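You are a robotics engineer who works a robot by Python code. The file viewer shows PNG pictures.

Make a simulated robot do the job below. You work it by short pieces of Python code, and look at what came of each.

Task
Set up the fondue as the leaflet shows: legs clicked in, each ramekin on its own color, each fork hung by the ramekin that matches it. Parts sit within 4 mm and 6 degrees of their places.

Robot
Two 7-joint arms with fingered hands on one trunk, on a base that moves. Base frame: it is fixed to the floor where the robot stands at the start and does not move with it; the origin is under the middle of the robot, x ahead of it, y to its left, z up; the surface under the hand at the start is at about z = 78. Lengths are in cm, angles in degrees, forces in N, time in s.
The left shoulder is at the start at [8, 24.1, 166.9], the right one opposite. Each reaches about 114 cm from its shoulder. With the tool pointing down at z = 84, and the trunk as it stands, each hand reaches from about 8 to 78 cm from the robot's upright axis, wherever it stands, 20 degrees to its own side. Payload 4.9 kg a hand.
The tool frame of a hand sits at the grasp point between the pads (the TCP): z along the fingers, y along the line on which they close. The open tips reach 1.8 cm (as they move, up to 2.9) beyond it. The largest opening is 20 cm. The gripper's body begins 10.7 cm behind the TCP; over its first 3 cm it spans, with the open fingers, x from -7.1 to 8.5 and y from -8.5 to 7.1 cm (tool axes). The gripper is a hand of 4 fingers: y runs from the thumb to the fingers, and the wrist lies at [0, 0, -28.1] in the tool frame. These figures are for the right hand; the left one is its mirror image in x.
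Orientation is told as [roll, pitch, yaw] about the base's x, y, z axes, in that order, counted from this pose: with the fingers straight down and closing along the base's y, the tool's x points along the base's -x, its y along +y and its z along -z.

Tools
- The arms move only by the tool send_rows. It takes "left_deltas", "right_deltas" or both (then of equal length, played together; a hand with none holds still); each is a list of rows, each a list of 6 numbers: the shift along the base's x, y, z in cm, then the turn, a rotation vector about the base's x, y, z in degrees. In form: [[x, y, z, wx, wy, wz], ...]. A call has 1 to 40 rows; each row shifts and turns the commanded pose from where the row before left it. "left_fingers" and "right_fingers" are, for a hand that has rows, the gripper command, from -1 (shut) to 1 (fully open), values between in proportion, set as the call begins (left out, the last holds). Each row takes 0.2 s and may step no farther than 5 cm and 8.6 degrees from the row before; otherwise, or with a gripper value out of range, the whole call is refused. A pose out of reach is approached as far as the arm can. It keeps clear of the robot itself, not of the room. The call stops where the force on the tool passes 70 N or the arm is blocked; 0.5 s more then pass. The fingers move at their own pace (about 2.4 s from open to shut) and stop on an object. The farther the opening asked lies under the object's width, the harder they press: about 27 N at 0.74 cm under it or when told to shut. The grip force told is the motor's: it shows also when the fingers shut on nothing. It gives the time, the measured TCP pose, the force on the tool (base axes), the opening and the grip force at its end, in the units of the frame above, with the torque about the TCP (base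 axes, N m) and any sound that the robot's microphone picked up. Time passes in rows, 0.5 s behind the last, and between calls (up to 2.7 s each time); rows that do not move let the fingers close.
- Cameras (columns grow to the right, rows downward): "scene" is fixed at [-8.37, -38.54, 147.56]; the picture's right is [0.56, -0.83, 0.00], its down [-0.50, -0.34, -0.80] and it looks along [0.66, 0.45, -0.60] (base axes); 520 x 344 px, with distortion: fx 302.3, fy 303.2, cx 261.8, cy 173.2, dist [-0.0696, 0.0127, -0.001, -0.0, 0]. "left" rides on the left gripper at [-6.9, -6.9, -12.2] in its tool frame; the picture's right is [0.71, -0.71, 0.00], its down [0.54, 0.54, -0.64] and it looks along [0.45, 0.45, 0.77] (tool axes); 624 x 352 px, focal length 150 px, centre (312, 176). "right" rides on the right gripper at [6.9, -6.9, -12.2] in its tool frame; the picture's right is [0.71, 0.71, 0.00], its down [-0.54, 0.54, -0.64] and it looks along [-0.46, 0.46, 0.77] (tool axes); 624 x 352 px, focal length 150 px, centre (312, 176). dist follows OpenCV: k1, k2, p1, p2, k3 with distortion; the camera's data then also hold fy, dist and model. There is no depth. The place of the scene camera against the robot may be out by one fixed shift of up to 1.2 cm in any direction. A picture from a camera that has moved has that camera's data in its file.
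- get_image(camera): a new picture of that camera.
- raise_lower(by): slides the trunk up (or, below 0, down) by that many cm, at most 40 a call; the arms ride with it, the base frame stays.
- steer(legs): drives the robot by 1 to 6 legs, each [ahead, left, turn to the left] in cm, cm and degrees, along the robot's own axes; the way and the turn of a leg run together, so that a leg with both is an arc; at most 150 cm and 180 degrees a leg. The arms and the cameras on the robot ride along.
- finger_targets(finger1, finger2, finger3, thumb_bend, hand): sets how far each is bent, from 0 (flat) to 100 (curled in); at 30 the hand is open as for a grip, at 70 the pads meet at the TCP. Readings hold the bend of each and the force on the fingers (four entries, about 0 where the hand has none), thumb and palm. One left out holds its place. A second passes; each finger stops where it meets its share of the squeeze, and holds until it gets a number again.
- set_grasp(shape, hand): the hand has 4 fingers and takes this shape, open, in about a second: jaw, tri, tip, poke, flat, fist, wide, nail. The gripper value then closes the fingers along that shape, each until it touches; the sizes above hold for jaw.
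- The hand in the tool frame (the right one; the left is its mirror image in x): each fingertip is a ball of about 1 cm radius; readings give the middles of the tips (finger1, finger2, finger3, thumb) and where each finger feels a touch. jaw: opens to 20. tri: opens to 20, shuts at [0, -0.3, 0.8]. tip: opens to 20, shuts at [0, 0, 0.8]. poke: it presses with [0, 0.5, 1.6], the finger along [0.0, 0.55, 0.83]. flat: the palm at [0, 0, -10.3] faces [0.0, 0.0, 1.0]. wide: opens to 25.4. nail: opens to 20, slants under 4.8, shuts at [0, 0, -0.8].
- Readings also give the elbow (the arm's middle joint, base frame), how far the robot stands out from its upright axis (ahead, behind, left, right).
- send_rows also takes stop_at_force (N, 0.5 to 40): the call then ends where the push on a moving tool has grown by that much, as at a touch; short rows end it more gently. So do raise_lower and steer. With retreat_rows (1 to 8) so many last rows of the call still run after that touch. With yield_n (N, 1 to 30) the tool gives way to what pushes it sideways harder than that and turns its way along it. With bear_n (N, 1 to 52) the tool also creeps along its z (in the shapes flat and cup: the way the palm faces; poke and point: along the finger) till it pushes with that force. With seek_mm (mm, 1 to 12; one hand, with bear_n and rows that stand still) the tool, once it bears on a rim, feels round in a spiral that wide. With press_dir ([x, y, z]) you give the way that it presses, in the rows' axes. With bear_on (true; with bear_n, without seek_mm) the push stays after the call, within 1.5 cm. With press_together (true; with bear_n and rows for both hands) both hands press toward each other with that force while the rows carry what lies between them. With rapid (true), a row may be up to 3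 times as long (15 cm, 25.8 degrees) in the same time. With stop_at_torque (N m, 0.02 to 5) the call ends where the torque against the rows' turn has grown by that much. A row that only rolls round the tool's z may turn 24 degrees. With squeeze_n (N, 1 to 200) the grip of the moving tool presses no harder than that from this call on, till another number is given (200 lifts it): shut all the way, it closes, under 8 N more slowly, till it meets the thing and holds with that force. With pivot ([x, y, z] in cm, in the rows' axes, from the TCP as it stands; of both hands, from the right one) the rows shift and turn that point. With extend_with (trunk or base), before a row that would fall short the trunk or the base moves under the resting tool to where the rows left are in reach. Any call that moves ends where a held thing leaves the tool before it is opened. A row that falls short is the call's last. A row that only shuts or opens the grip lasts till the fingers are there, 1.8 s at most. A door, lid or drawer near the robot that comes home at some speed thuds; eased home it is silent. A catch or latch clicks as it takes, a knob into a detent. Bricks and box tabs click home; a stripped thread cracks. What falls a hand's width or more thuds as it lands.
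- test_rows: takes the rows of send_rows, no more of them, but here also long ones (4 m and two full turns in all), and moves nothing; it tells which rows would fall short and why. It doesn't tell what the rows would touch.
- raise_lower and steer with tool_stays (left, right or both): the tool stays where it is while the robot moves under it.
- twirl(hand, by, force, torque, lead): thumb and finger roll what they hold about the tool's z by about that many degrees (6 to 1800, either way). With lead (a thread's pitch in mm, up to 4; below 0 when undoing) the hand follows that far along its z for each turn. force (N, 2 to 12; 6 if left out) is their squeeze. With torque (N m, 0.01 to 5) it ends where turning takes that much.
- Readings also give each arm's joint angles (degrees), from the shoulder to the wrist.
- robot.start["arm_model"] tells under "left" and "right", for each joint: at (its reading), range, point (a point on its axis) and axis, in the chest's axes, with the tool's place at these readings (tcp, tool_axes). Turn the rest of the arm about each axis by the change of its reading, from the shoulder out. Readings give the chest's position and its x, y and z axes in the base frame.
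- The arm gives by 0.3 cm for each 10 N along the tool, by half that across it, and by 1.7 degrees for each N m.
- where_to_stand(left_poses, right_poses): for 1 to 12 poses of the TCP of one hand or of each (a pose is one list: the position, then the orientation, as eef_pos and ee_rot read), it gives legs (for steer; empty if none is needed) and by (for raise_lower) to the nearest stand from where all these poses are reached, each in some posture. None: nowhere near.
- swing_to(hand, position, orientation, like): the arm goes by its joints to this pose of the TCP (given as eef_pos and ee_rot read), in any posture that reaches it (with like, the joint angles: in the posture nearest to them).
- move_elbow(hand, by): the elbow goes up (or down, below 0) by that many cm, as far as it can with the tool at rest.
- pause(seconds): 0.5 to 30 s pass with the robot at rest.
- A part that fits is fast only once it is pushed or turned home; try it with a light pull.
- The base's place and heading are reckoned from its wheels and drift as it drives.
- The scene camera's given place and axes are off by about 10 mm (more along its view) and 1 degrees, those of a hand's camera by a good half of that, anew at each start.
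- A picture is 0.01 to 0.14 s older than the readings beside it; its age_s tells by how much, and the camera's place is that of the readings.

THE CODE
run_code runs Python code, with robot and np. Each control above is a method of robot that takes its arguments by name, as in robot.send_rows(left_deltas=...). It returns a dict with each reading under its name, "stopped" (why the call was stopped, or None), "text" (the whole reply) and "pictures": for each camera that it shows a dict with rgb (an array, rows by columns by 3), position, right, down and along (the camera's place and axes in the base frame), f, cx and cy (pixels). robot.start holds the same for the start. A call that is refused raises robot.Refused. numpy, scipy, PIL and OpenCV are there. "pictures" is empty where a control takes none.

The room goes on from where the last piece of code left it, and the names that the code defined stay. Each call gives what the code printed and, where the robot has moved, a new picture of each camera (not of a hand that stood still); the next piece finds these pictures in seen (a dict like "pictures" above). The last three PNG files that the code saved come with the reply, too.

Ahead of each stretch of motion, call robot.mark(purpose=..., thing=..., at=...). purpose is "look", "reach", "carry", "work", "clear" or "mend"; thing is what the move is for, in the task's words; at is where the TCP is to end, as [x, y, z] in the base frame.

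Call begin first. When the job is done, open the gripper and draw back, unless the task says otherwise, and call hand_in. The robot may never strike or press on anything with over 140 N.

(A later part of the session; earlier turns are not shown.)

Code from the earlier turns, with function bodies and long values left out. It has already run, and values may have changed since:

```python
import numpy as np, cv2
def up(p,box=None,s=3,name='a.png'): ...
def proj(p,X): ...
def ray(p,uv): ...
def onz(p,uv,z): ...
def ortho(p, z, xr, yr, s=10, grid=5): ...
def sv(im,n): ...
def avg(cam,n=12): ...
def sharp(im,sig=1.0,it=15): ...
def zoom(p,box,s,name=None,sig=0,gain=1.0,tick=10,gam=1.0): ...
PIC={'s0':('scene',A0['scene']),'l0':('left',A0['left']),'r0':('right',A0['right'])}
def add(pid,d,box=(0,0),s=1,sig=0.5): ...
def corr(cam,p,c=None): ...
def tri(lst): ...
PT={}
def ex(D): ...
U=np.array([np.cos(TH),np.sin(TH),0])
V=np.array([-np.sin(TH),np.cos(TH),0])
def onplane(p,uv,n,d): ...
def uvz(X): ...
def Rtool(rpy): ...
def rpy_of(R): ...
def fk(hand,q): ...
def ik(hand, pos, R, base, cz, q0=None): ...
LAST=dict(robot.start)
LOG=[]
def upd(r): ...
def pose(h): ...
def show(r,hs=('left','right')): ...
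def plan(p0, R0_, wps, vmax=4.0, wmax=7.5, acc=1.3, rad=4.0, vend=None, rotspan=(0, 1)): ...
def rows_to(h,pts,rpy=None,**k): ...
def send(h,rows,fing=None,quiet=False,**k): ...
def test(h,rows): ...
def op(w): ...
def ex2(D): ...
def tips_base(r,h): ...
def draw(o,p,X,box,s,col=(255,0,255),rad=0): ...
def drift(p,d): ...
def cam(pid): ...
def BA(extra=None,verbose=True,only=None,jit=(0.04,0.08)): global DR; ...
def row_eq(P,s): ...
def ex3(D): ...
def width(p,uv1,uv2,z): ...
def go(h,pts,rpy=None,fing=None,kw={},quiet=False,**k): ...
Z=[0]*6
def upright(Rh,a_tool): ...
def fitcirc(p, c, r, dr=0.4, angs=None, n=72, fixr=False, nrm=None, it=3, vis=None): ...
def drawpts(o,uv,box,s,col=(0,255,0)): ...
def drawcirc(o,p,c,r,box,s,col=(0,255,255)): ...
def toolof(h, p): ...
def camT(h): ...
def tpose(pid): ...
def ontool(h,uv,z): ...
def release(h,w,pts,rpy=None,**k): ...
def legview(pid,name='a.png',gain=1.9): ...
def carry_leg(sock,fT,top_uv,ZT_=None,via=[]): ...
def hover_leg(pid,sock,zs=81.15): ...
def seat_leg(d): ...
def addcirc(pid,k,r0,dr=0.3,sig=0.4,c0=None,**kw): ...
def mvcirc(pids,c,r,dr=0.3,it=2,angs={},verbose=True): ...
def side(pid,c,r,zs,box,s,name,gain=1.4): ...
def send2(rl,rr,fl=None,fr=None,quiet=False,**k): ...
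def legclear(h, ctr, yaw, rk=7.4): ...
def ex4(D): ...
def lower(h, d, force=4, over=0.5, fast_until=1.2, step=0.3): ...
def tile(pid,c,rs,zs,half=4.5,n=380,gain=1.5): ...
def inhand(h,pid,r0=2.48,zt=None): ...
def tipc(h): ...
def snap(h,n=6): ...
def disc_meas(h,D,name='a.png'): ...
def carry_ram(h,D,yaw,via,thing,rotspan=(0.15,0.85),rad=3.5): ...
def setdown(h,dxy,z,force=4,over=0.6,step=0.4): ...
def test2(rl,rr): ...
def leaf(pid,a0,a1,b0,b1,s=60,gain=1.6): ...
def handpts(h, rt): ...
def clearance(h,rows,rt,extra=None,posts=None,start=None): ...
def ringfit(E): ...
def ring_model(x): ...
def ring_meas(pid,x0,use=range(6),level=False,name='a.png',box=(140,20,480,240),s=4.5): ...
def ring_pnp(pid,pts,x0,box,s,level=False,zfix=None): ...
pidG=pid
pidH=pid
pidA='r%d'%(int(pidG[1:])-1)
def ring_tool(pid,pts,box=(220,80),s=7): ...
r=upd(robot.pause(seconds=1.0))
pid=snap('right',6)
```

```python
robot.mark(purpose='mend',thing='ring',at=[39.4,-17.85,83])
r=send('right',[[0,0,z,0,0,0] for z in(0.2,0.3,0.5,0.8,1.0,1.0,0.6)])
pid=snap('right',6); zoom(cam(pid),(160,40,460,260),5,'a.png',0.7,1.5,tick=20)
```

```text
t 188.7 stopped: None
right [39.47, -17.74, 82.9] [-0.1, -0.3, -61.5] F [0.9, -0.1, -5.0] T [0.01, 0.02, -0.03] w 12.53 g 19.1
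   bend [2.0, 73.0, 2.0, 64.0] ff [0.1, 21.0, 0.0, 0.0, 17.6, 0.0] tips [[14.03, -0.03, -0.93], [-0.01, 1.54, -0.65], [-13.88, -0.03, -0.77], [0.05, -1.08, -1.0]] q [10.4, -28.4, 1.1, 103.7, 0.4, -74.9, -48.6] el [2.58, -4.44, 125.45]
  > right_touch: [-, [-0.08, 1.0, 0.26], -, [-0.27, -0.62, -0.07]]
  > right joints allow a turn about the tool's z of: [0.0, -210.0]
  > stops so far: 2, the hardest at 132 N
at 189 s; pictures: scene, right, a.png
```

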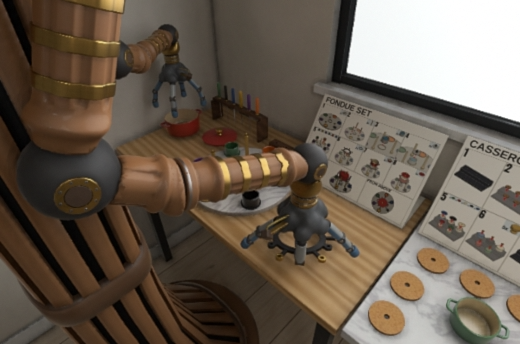

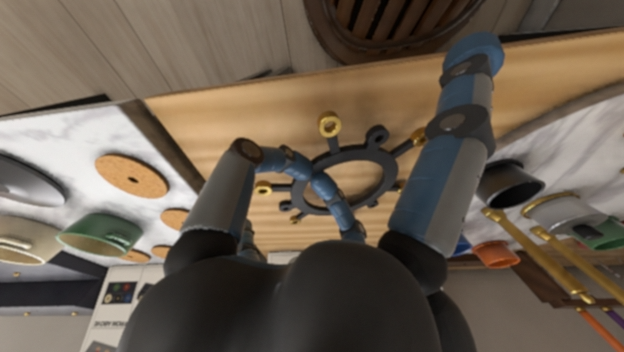

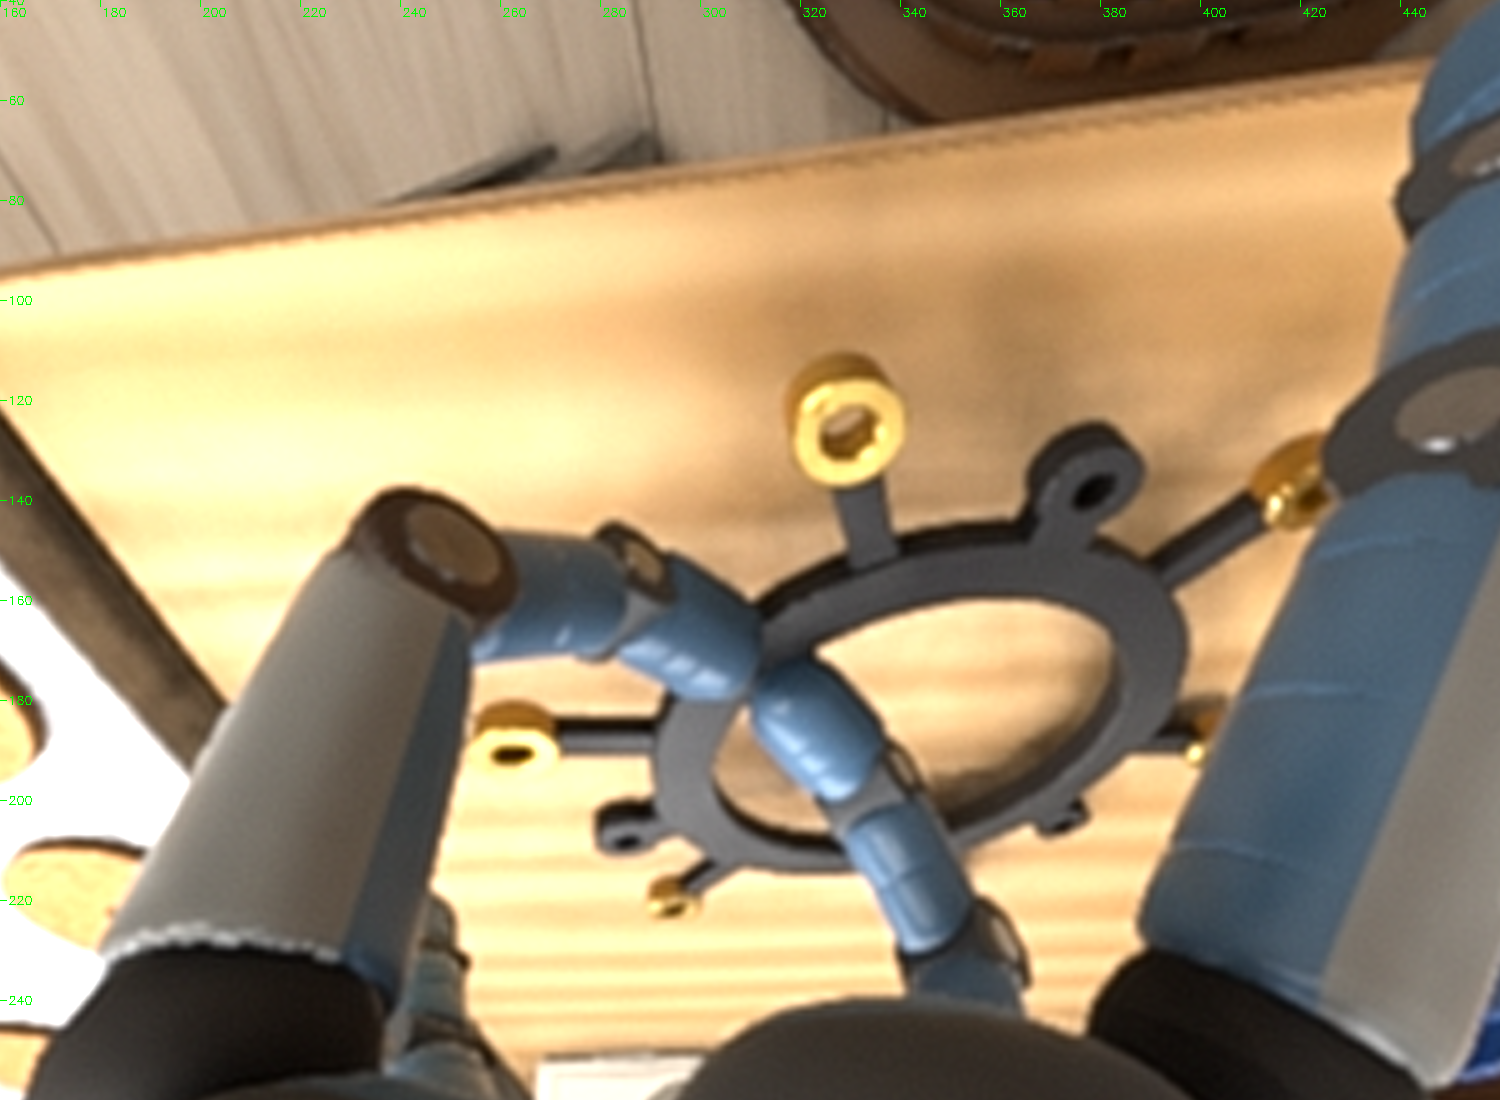

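```python
print(LAST['right_shape'])
pidT=pid
xT=ring_pnp(pidT,dict(E4=(848,432),E5=(513,753),E6=(671,904),G2=(1093,489),G3=(626,838),G1=(1064,822)),np.r_[45.2,-14.7,81,0,12,-6],(160,40),5)
E,G,Rr=ring_model(xT); print(np.array([uvz(e) for e in E]),uvz(xT[:3]),np.degrees(np.arccos(Rr[2,2])))
def uvortho(pid,z,ur,vr,s=22,gain=1.2):
    q=cam(pid); us=np.arange(ur[1],ur[0],-1/s); vs=np.arange(vr[1],vr[0],-1/s); Vv,Uu=np.meshgrid(vs,us); W=Uu[...,None]*U+Vv[...,None]*V+[0,0,z]
    uv=proj(q,W).astype(np.float32); uv[((W-q['position'])@q['along'])<1]=-99
    o=np.clip(cv2.remap(q['f32'],uv[...,0],uv[...,1],cv2.INTER_CUBIC)*gain,0,255).astype(np.uint8)
    for v in range(int(np.ceil(vr[0])),int(vr[1]),2):
        c=int((vr[1]-v)*s); cv2.line(o,(c,0),(c,10),(0,255,0),1); cv2.putText(o,str(v),(c-12,22),0,0.4,(0,160,0),1)
        for u in range(int(ur[0]),int(ur[1]),5): cv2.drawMarker(o,(c,int((ur[1]-u)*s)),(255,0,255),cv2.MARKER_CROSS,5,1)
    for u in range(int(ur[0]),int(ur[1]),5): cv2.putText(o,str(u),(2,int((ur[1]-u)*s)),0,0.4,(0,160,0),1)
    return o
sv(np.hstack([uvortho(p_,79.5,(30,70),(-40,-24),22) for p_ in ['r1','r2','r40','s0']]),'a.png')
for k in('K1','K2','K3'): print(k,uvz(PT[k]))
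```

```text
fingers
ring [ 45.27 -14.56  81.19   0.09  12.9   -6.8 ] res [-0.1 -0.4 -0.4 -0.2  0.7  0.2  0.1  0.5  0.3  0.1 -0.4 -0.2]
[[ 57.3  -6.   78.8]
 [ 50.5   2.3  78.9]
 [ 40.1   0.7  81.3]
 [ 36.6  -9.2  83.6]
 [ 43.4 -17.5  83.5]
 [ 53.8 -15.9  81.1]] [46.9 -7.6 81.2] 14.552169107090075
K1 [ 42.1 -36.5  80.4]
K2 [ 53.  -36.6  80.4]
K3 [ 65.  -38.8  80.4]
at 189 s; pictures: a.png
```

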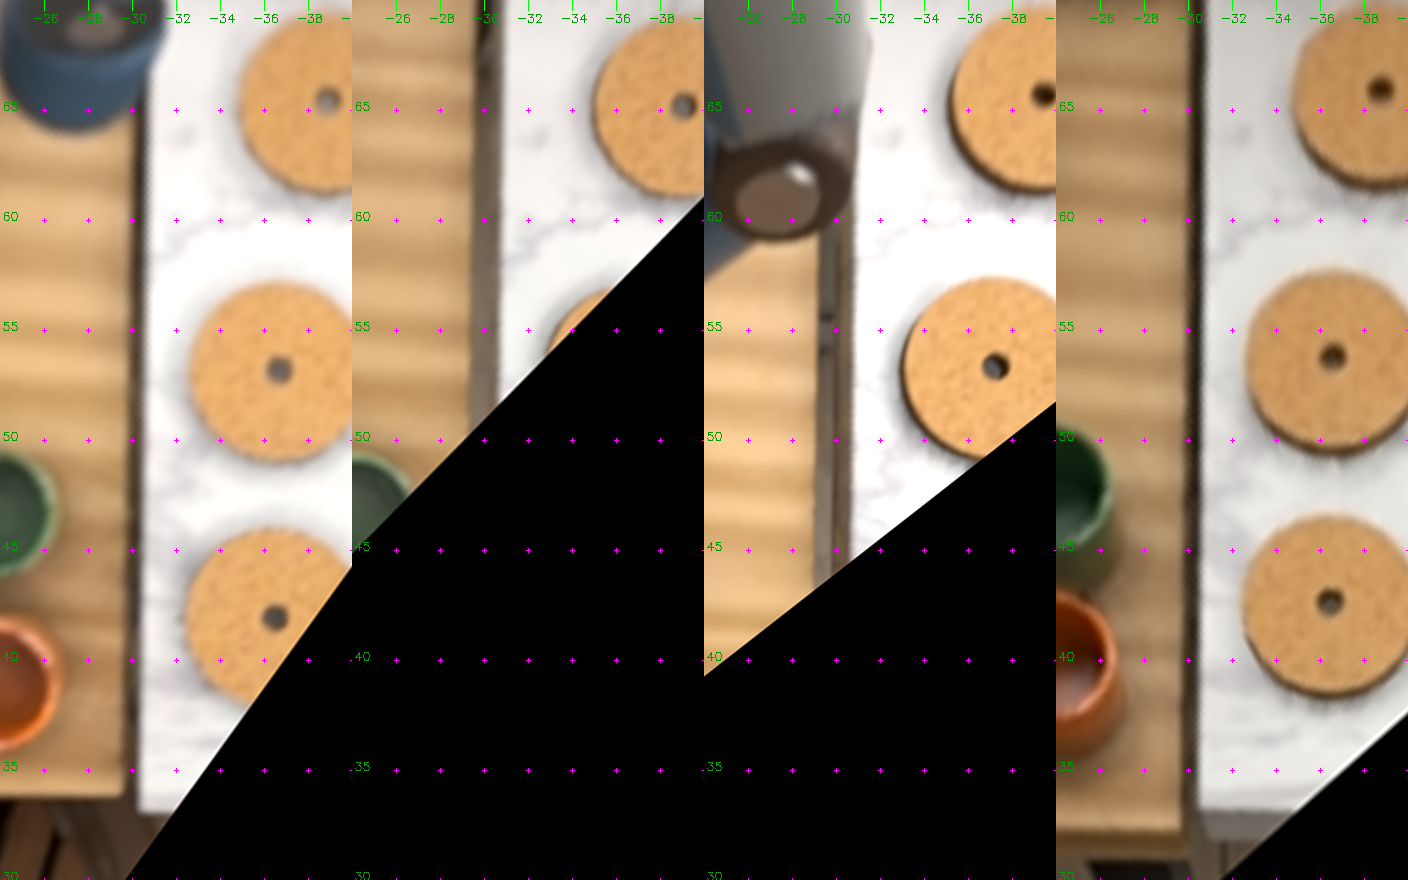

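```python
ps=avg('scene',8)
pr=snap('right',6)
print(type(ps), pr)
from PIL import Image
im=ps['rgb'] if isinstance(ps,dict) else ps
Image.fromarray(np.clip(im,0,255).astype(np.uint8)).resize((1560,1032),Image.LANCZOS).save('s.png')
p=cam(pr)
Image.fromarray(np.clip(p['rgb'],0,255).astype(np.uint8)).resize((1872,1056),Image.LANCZOS).save('r.png')
```

```text
<class 'dict'> r54
at 189 s; pictures: s.png, r.png
```

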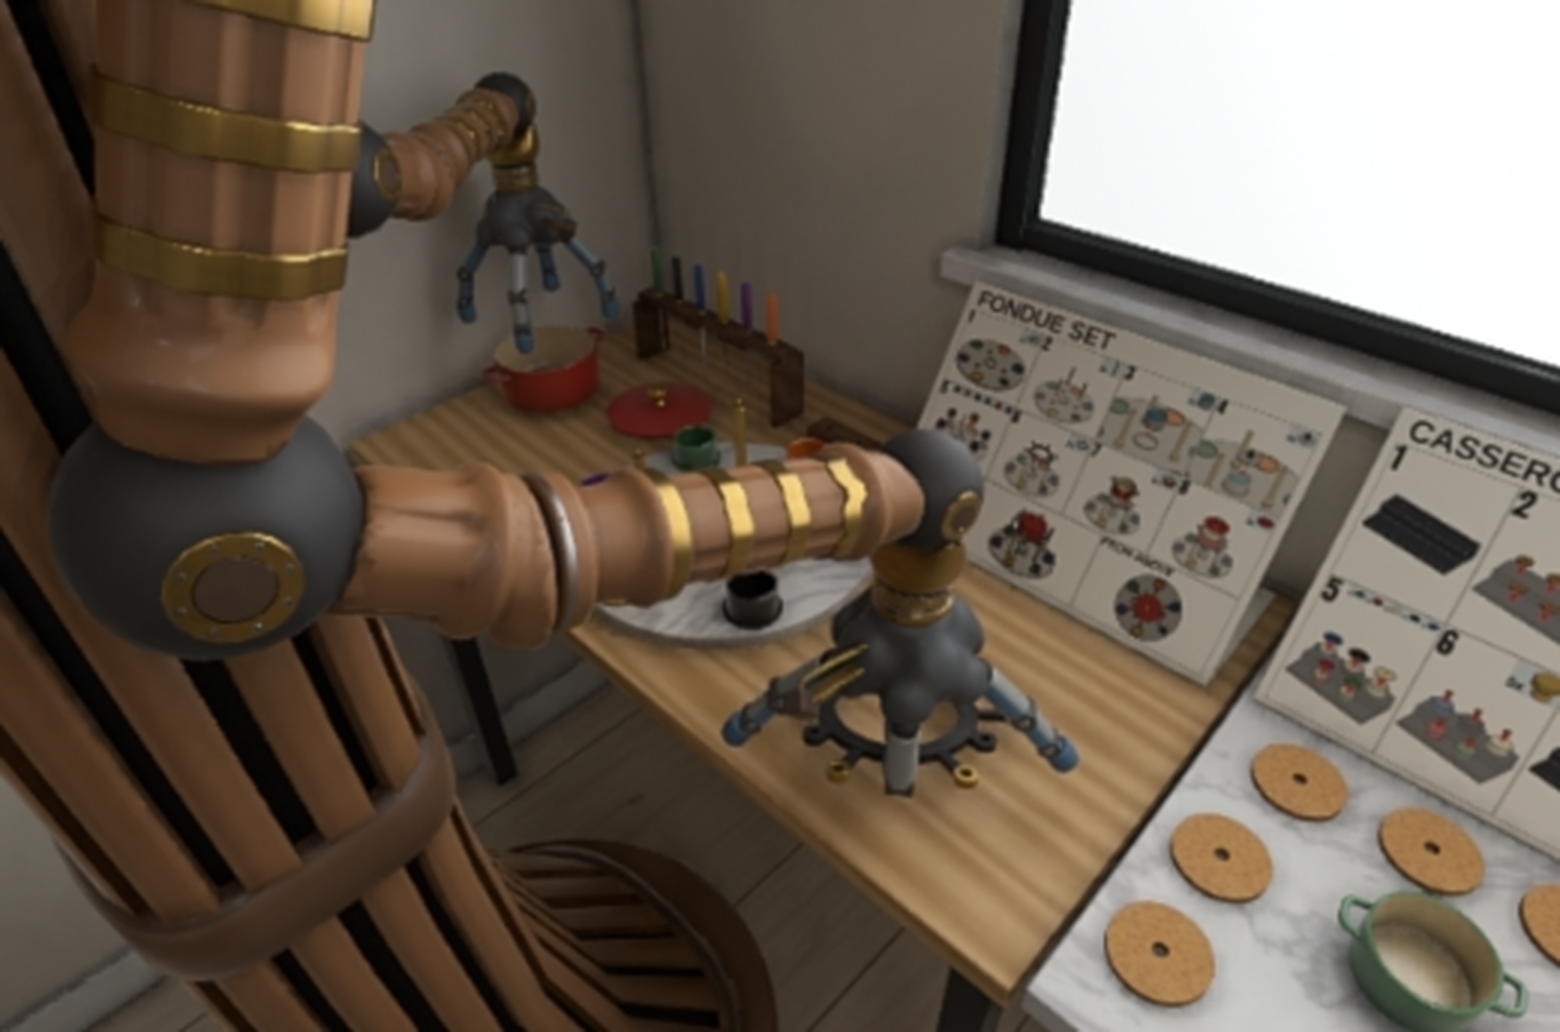

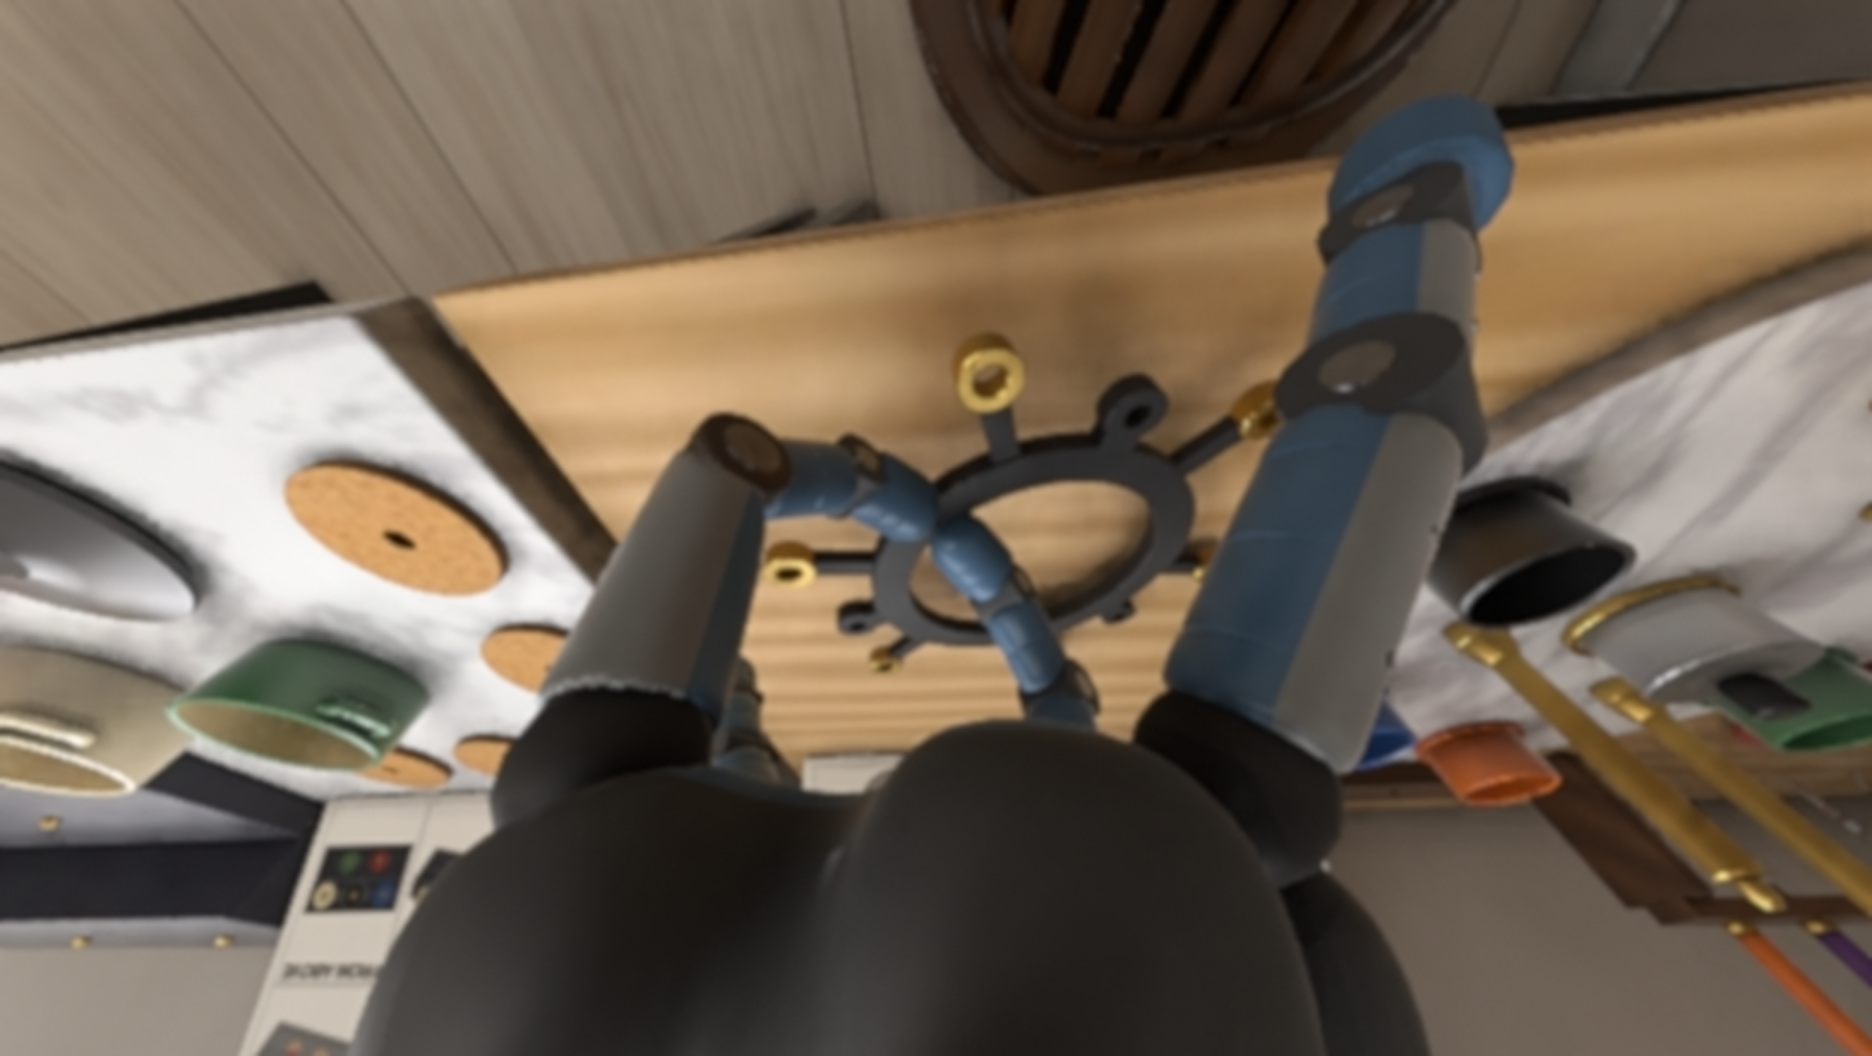

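```python
P0,R0=pose('right')[0],None
print(pose('right'))
P0=np.array(LAST['right_eef_pos'])
M0=np.array([52.9,-10.1])
d0=P0[:2]-M0; L=np.linalg.norm(d0); th0=np.arctan2(d0[1],d0[0]); th1=np.arctan2(-V[1],-V[0])
print(L,np.degrees([th0,th1,th1-th0]))
def sm(x): x=np.clip(x,0,1); return x*x*(3-2*x)
def trail(D,N=24):
    ss=np.linspace(0,1,N*20+1)
    th=th0+(th1-th0)*sm(ss/0.65)
    d=D*sm((ss-0.25)/0.75)
    M=M0+np.cumsum(np.c_[np.cos(th),np.sin(th)]*np.gradient(d)[:,None],0)
    P=M+L*np.c_[np.cos(th),np.sin(th)]
    z=P0[2]-1.0*sm((ss-0.8)/0.2)
    idx=np.arange(0,N*20+1,20)
    Q=np.c_[P,z][idx]; T=np.degrees(th[idx])
    rows=np.c_[np.diff(Q,axis=0),np.zeros((N,2)),np.diff(T)]
    return Q,rows
for D in (10.6,10.8,11.0):
    Q,rows=trail(D)
    print(D,Q[-1], Q[-1,:2]@np.array(U)[:2], Q[-1,:2]@np.array(V)[:2], np.abs(rows).max(0).round(2))
Q,rows=trail(10.8)
print(test('right',rows.tolist()))
```

```text
(array([ 39.47, -17.74,  82.9 ]), array([[-4.77152219e-01,  8.78820135e-01,  9.64557770e-04],
       [ 8.78805066e-01,  4.77150002e-01, -5.43424633e-03],
       [-5.23596383e-03, -1.74530444e-03, -9.99984769e-01]]))
15.451035564000232 [-150.3655062  -98.6         51.7655062]
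10.6 [ 48.14598976 -35.59540248  81.9       ] 52.927425334813506 -27.995654227587213 [0.92 1.06 0.31 0.   0.   4.96]
10.8 [ 48.09988534 -35.78819668  81.9       ] 52.910668840636994 -28.193174961232213 [0.92 1.07 0.31 0.   0.   4.96]
11.0 [ 48.05378092 -35.98099088  81.9       ] 52.8939123464605 -28.390695694877202 [0.92 1.08 0.31 0.   0.   4.96]
24 every row is in reach
right fingertips at the last pose, as now bent (base frame): [[34.3, -33.4, 82.8], [48.4, -34.3, 82.5], [61.8, -38.2, 82.8], [47.9, -36.9, 82.9]]
None
at 189 s; pictures: scene
```

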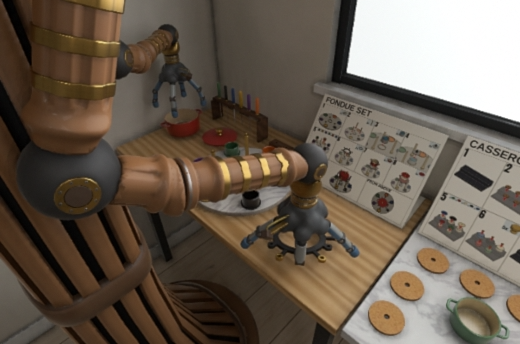

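```python
robot.mark(purpose='mend',thing='ring',at=[float(x) for x in Q[-1]])
r=send('right',rows.tolist())
pr=snap('right',6); print(pr)
p=cam(pr)
Image.fromarray(np.clip(p['rgb'],0,255).astype(np.uint8)).resize((1872,1056),Image.LANCZOS).save('r.png')
ps=avg('scene',8)
zoom(ps,(270,180,450,340),6,name='s.png')
```

```text
t 193.8 stopped: None
right [48.15, -35.86, 81.82] [0.3, -0.2, -9.7] F [-0.5, 1.1, -4.0] T [0.08, 0.04, 0.02] w 12.53 g 18.0
   bend [2.0, 73.0, 2.0, 64.0] ff [0.0, 19.0, 0.0, 0.0, 16.8, 0.1] tips [[14.03, -0.03, -0.93], [-0.01, 1.54, -0.65], [-13.88, -0.03, -0.77], [0.04, -1.1, -0.94]] q [0.4, -8.1, 28.1, 85.9, 4.3, -78.6, -118.0] el [16.51, -11.77, 122.0]
  > right_touch: [-, [-0.28, 1.03, 0.3], -, [-0.29, -0.7, 0.01]]
  > right joints allow a turn about the tool's z of: [290.0, -60.0]
  > stops so far: 2, the hardest at 132 N
r55
at 194 s; pictures: scene, right, r.png, s.png
```

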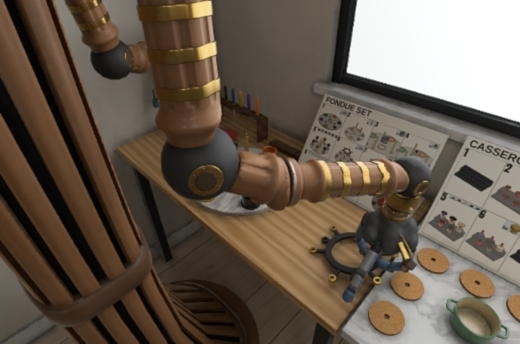

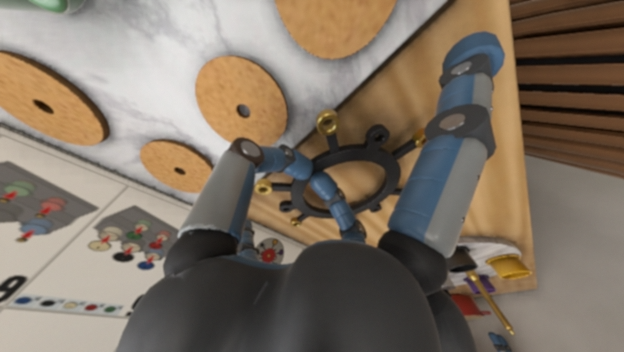

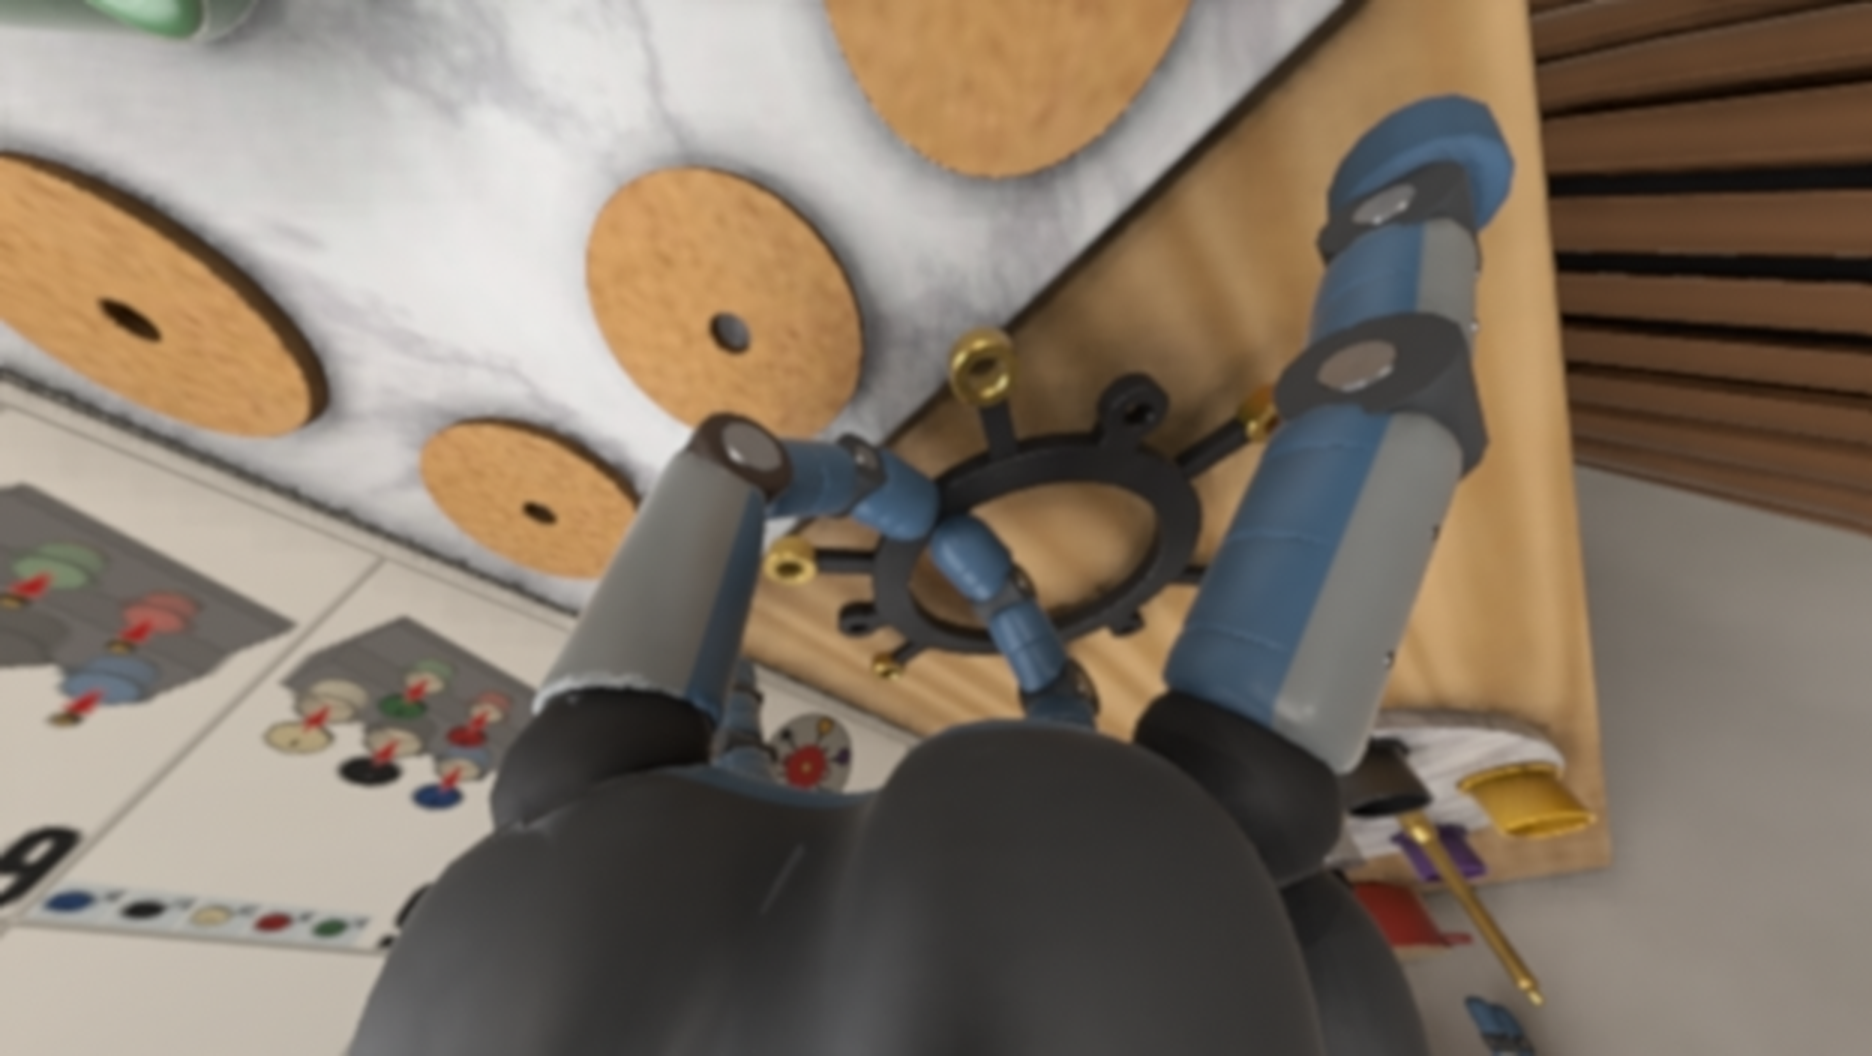

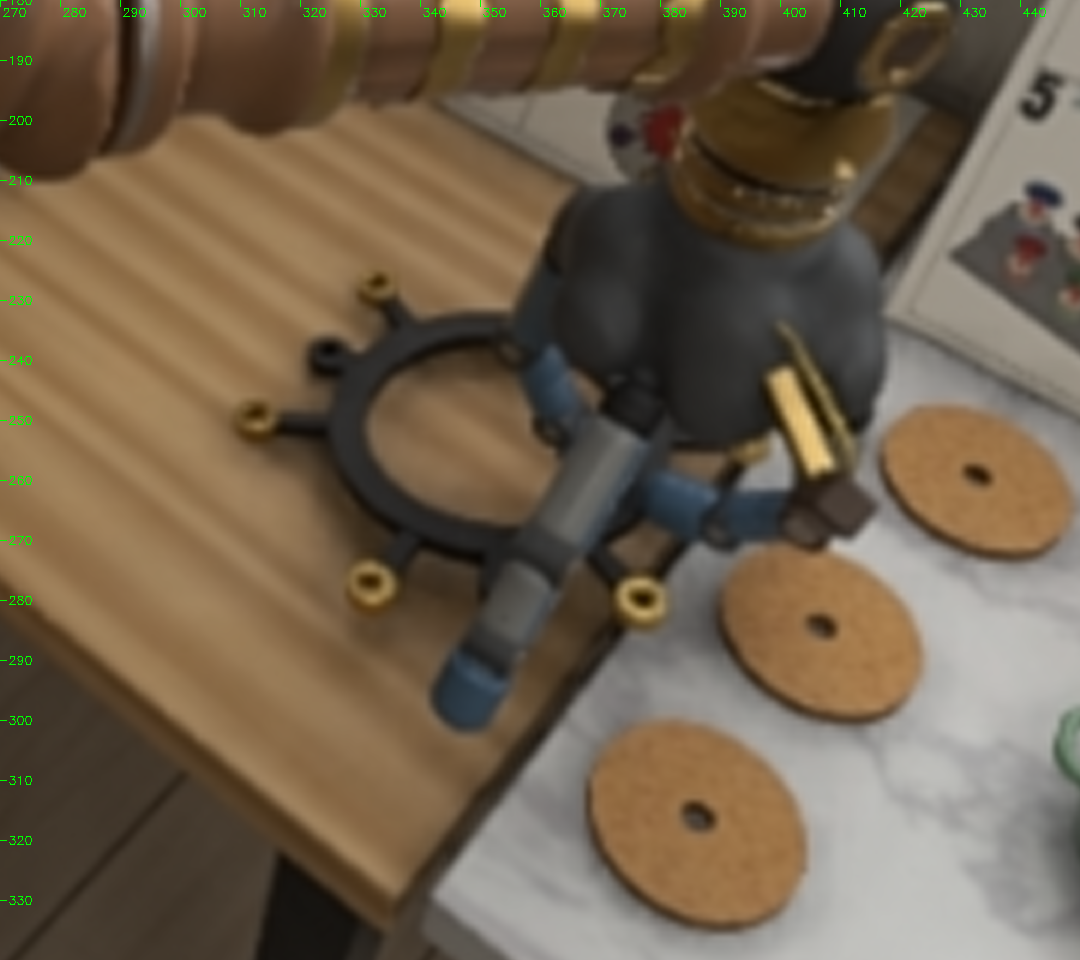

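```python
p55=cam('r55'); p54=cam('r54')
box=(220,60,460,240); s=6
zoom(p55,box,s,name='a.png',gain=1.3)
# counter edge by two planes
def plane(p,a,b):
    ra=onz(p,a,70.)-np.array(p['position']); rb=onz(p,b,70.)-np.array(p['position'])
    n=np.cross(ra,rb); n/=np.linalg.norm(n); return n, n@np.array(p['position'])
def edgepts(p,a,b,n=14,w=3):
    a=np.array(a,float); b=np.array(b,float); t=(b-a)/np.linalg.norm(b-a); nn=np.array([-t[1],t[0]])
    g=p['rgb'].astype(float)[:,:,2]
    from scipy.ndimage import map_coordinates
    out=[]
    for k in np.linspace(0,1,n):
        c=a+(b-a)*k; ds=np.arange(-w,w+0.01,0.1)
        pts=c+ds[:,None]*nn
        v=map_coordinates(g,[pts[:,1],pts[:,0]],order=3)
        dv=np.abs(np.gradient(v)); wv=np.clip(dv-dv.max()*0.5,0,None)
        out.append(c+nn*(wv@ds/wv.sum()))
    return np.array(out)
e55=edgepts(p55,(1020/3,312/3),(1330/3,8/3))
e54=edgepts(p54,(365/3,328/3),(590/3,572/3))
for z in (79.3,79.6,79.9,80.2):
    a=np.array([uvz(onz(p55,q,z)) for q in e55]); b=np.array([uvz(onz(p54,q,z)) for q in e54])
    print(z,a[[0,6,-1],:2].round(2).tolist(),b[[0,6,-1],:2].round(2).tolist())
```

```text
79.3 [[46.6, -30.6], [41.7, -30.6], [37.7, -30.5]] [[33.8, -30.7], [38.3, -30.8], [46.4, -30.8]]
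79.6 [[46.6, -30.7], [41.8, -30.7], [37.8, -30.6]] [[33.7, -30.4], [38.2, -30.4], [46.1, -30.5]]
79.9 [[46.5, -30.8], [41.8, -30.8], [38.0, -30.7]] [[33.7, -30.0], [38.1, -30.0], [45.9, -30.1]]
80.2 [[46.5, -30.9], [41.9, -30.9], [38.1, -30.8]] [[33.6, -29.6], [38.0, -29.7], [45.6, -29.7]]
at 194 s; pictures: a.png
```

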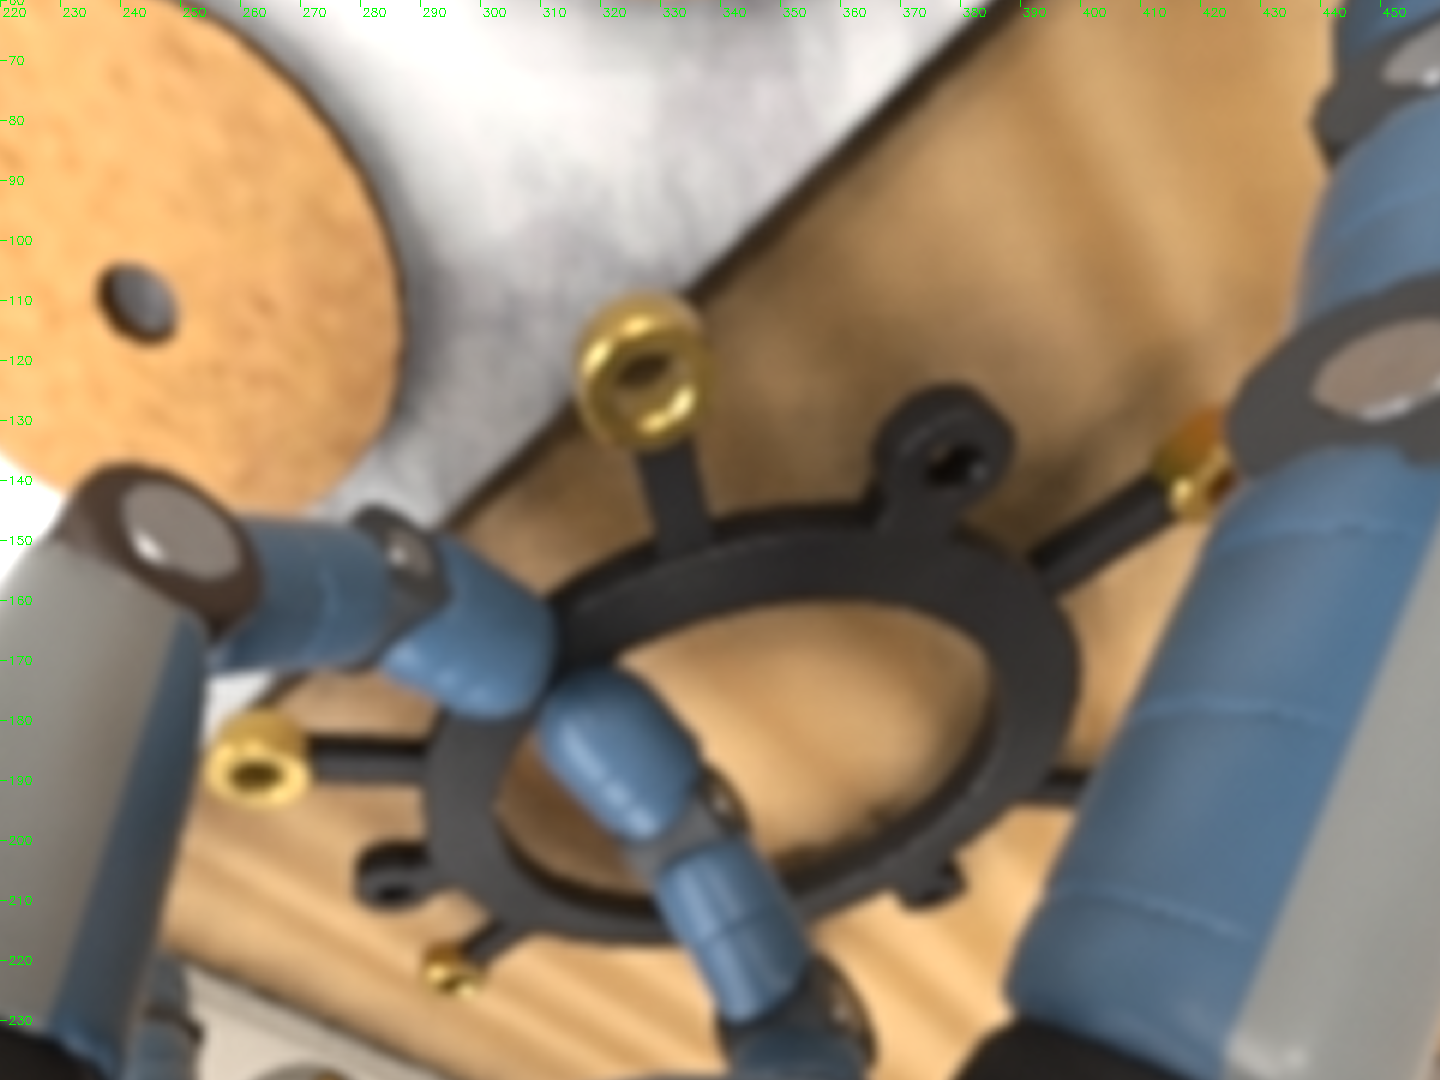

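```python
print(xT)
m=ring_model(xT)
print(type(m))
try:
    for k,v in m.items(): print(k,np.round(v,2), np.round(uvz(v),2) if np.shape(v)==(3,) else '')
except Exception as e:
    for a in m: print(np.round(a,2))
import dis
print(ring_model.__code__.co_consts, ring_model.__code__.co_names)
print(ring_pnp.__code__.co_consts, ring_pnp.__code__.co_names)
```

```text
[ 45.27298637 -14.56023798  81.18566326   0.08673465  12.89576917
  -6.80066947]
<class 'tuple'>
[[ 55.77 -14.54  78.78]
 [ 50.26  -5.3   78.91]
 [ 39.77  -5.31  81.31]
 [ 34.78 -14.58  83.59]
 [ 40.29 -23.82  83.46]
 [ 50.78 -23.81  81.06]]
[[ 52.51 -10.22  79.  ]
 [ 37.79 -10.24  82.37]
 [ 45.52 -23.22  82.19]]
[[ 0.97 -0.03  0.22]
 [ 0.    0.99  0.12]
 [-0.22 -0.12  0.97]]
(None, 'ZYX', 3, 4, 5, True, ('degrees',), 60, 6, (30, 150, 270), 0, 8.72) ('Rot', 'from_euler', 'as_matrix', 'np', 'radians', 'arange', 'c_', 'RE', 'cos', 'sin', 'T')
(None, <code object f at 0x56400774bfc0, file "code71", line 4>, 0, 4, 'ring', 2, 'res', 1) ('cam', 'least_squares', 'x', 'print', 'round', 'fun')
at 194 s; pictures: none, as the robot has not moved
```

```python
from scipy.optimize import least_squares
from scipy.spatial.transform import Rotation as Rot
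def rpnp(p,pts,x0,box,s,extra=None):
    def f(x):
        E,G,R=ring_model(x); out=[]
        for k,q in pts.items():
            X=(E if k[0]=='e' else G)[int(k[1])]
            uv=np.array([box[0]+(q[0]+0.5)/s-0.5,box[1]+(q[1]+0.5)/s-0.5])
            out+=list(np.ravel(proj(p,X))-uv)
        if extra is not None: out+=list(extra(x))
        return out
    r=least_squares(f,x0); print('ring',r.x.round(2),'res',np.round(r.fun,1)); return r.x
def drawring(p,x,box,s,name,gain=1.3):
    o=zoom(p,box,s,gain=gain)
    E,G,R=ring_model(x); c=np.array(x[:3]); a=np.radians(np.arange(0,360,4))
    def circ(c0,r,col):
        X=c0+ (np.c_[np.cos(a),np.sin(a),0*a]*r)@R.T
        draw(o,p,X,box,s,col=col)
    circ(c,7.35,(255,0,255)); circ(c,5.75,(255,0,255))
    for e in E: circ(e,1.05,(0,255,255)); circ(e,0.53,(0,255,255))
    for g in G: circ(g,0.42,(0,255,0))
    sv(o,name)
x1=rpnp(p55,{'e3':(642,388),'e4':(257,775),'e5':(452,980),'g1':(953,462),'g2':(395,892),'g0':(930,888)},[49.2,-29.3,80.6,52,10,-5],box,s)
E,G,R=ring_model(x1)
for e in E: print(np.round(uvz(e),2))
drawring(p55,x1,box,s,'a.png')
```

```text
ring [ 49.34 -29.38  80.34  52.87   9.62  -5.12] res [ 0.5 -0.5 -0.6  0.4  0.5 -0.1 -0.6  0.6  0.1 -0.3  0.2 -0. ]
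[ 58.2 -12.3  78.5]
[ 47.5 -12.7  78.6]
[ 42.4 -22.   80.4]
[ 48.1 -31.   82.1]
[ 58.9 -30.6  82.1]
[ 63.9 -21.3  80.3]
at 194 s; pictures: a.png
```

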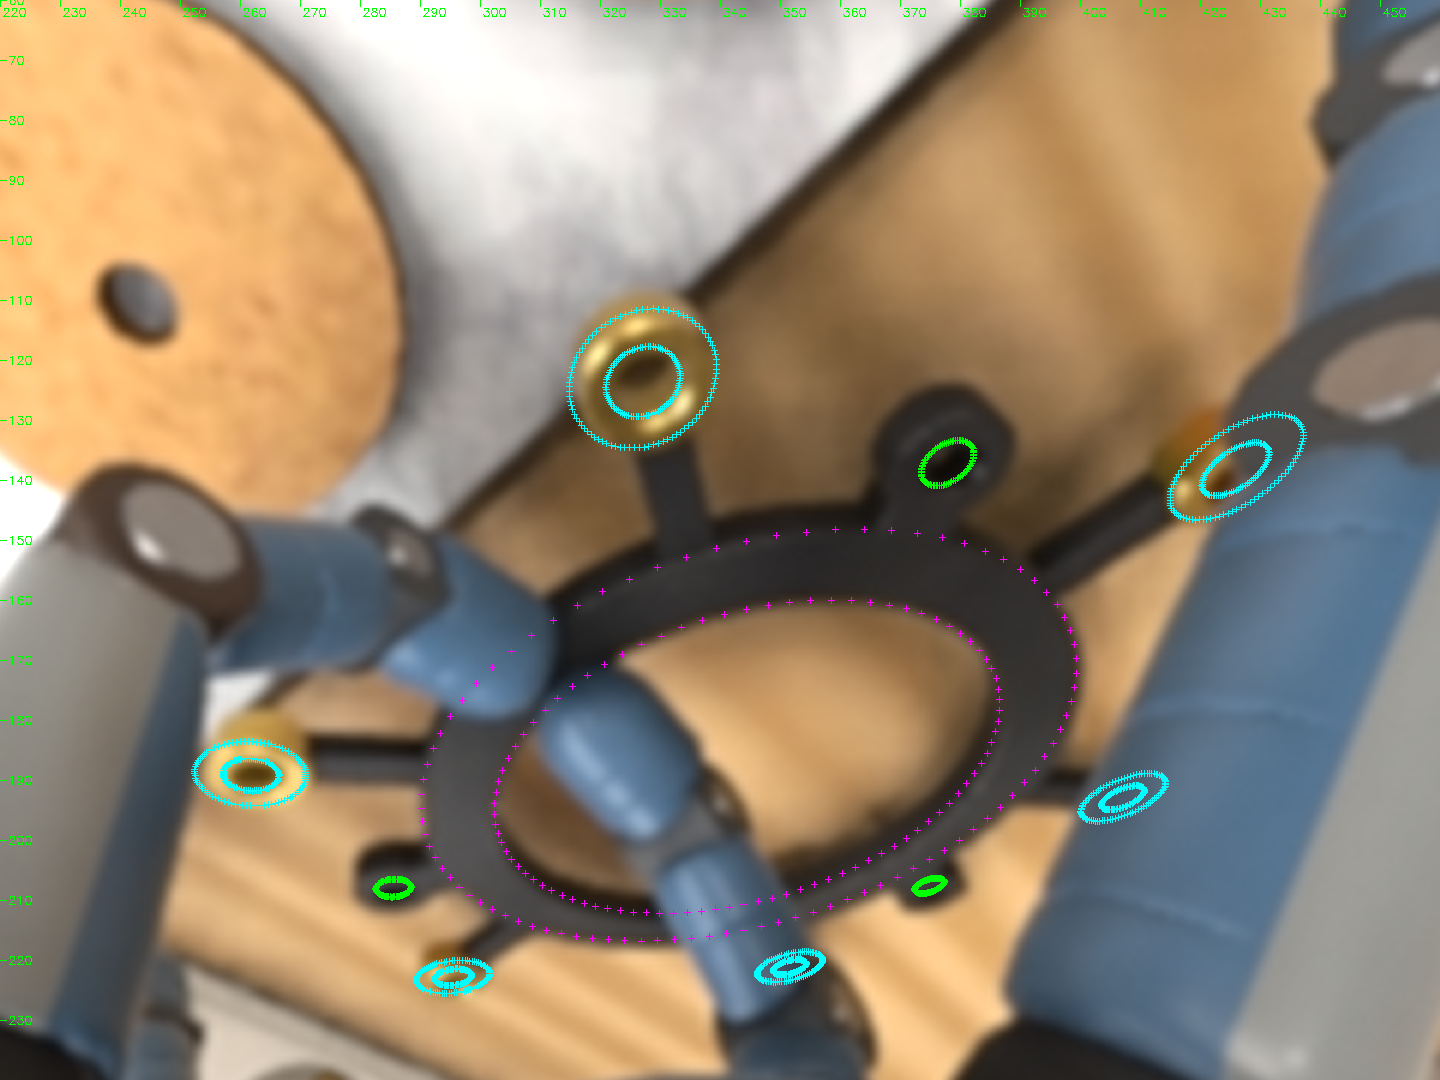

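```python
Vv=np.array([V[0],V[1],0.])
rows=[list(-0.15*Vv+[0,0,-0.3])+[0,0,0]]*2+[[0,0,-0.35,0,0,0]]*2+[[0,0,-0.2,0,0,0]]*2+[[0,0,-0.1,0,0,0]]*2
robot.mark(purpose='mend',thing='ring',at=[48.1,-36.15,80.1])
r=send('right',rows,stop_at_force=3.5)
r=robot.pause(seconds=0.5); upd(r); show(r,('right',)); print(r['right_contact_force'])
pr=snap('right',6); print(pr)
zoom(cam(pr),box,s,name='a.png',gain=1.3)
```

```text
t 195.4 stopped: stopped in row 6 (right hand): the force on the tool changed by as much as was asked; the commanded pose now lies on the row's line, as far along as the tool got
right [47.92, -36.32, 80.62] [0.3, -0.3, -9.7] F [0.1, -0.2, -3.8] T [0.02, 0.01, -0.05] w 12.5 g 19.6
   bend [2.0, 73.0, 2.0, 64.0] ff [0.1, 19.7, 0.1, 0.1, 19.4, 0.0] tips [[14.03, -0.03, -0.93], [0.07, 1.37, -0.58], [-13.88, -0.03, -0.77], [0.04, -1.1, -0.94]] q [0.6, -7.4, 28.6, 83.6, 4.0, -76.9, -118.8] el [16.94, -11.53, 121.93]
  > right_touch: [-, [-0.21, 1.02, 0.12], -, [-0.41, -0.75, 0.05]]
  > right joints allow a turn about the tool's z of: [290.0, -50.0]
  > stops so far: 2, the hardest at 132 N
  > stopped in row 6 (right hand): the force on the tool changed by as much as was asked; the commanded pose now lies on the row's line, as far along as the tool got
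t 196.0 stopped: None
right [48.0, -36.22, 80.74] [0.2, -0.2, -9.7] F [-0.8, 0.1, -4.2] T [0.06, 0.0, -0.04] w 12.5 g 19.1
   bend [2.0, 73.0, 2.0, 64.0] ff [0.0, 19.5, 0.0, 0.2, 19.2, 0.0] tips [[14.03, -0.03, -0.93], [0.07, 1.37, -0.58], [-13.88, -0.03, -0.77], [0.04, -1.1, -0.94]] q [0.6, -7.3, 28.6, 83.5, 4.0, -76.9, -118.8] el [16.97, -11.57, 122.16]
  > left_mean force: [-0.28, 0.36, 0.02]
  > right_mean force: [-0.01, -0.2, -4.04]
  > right_touch: [-, [-0.21, 0.94, 0.18], -, [-0.3, -0.68, 0.07]]
  > stops so far: 2, the hardest at 132 N
[-0.8, 0.1, -4.2]
r56
at 196 s; pictures: scene, right, a.png
```

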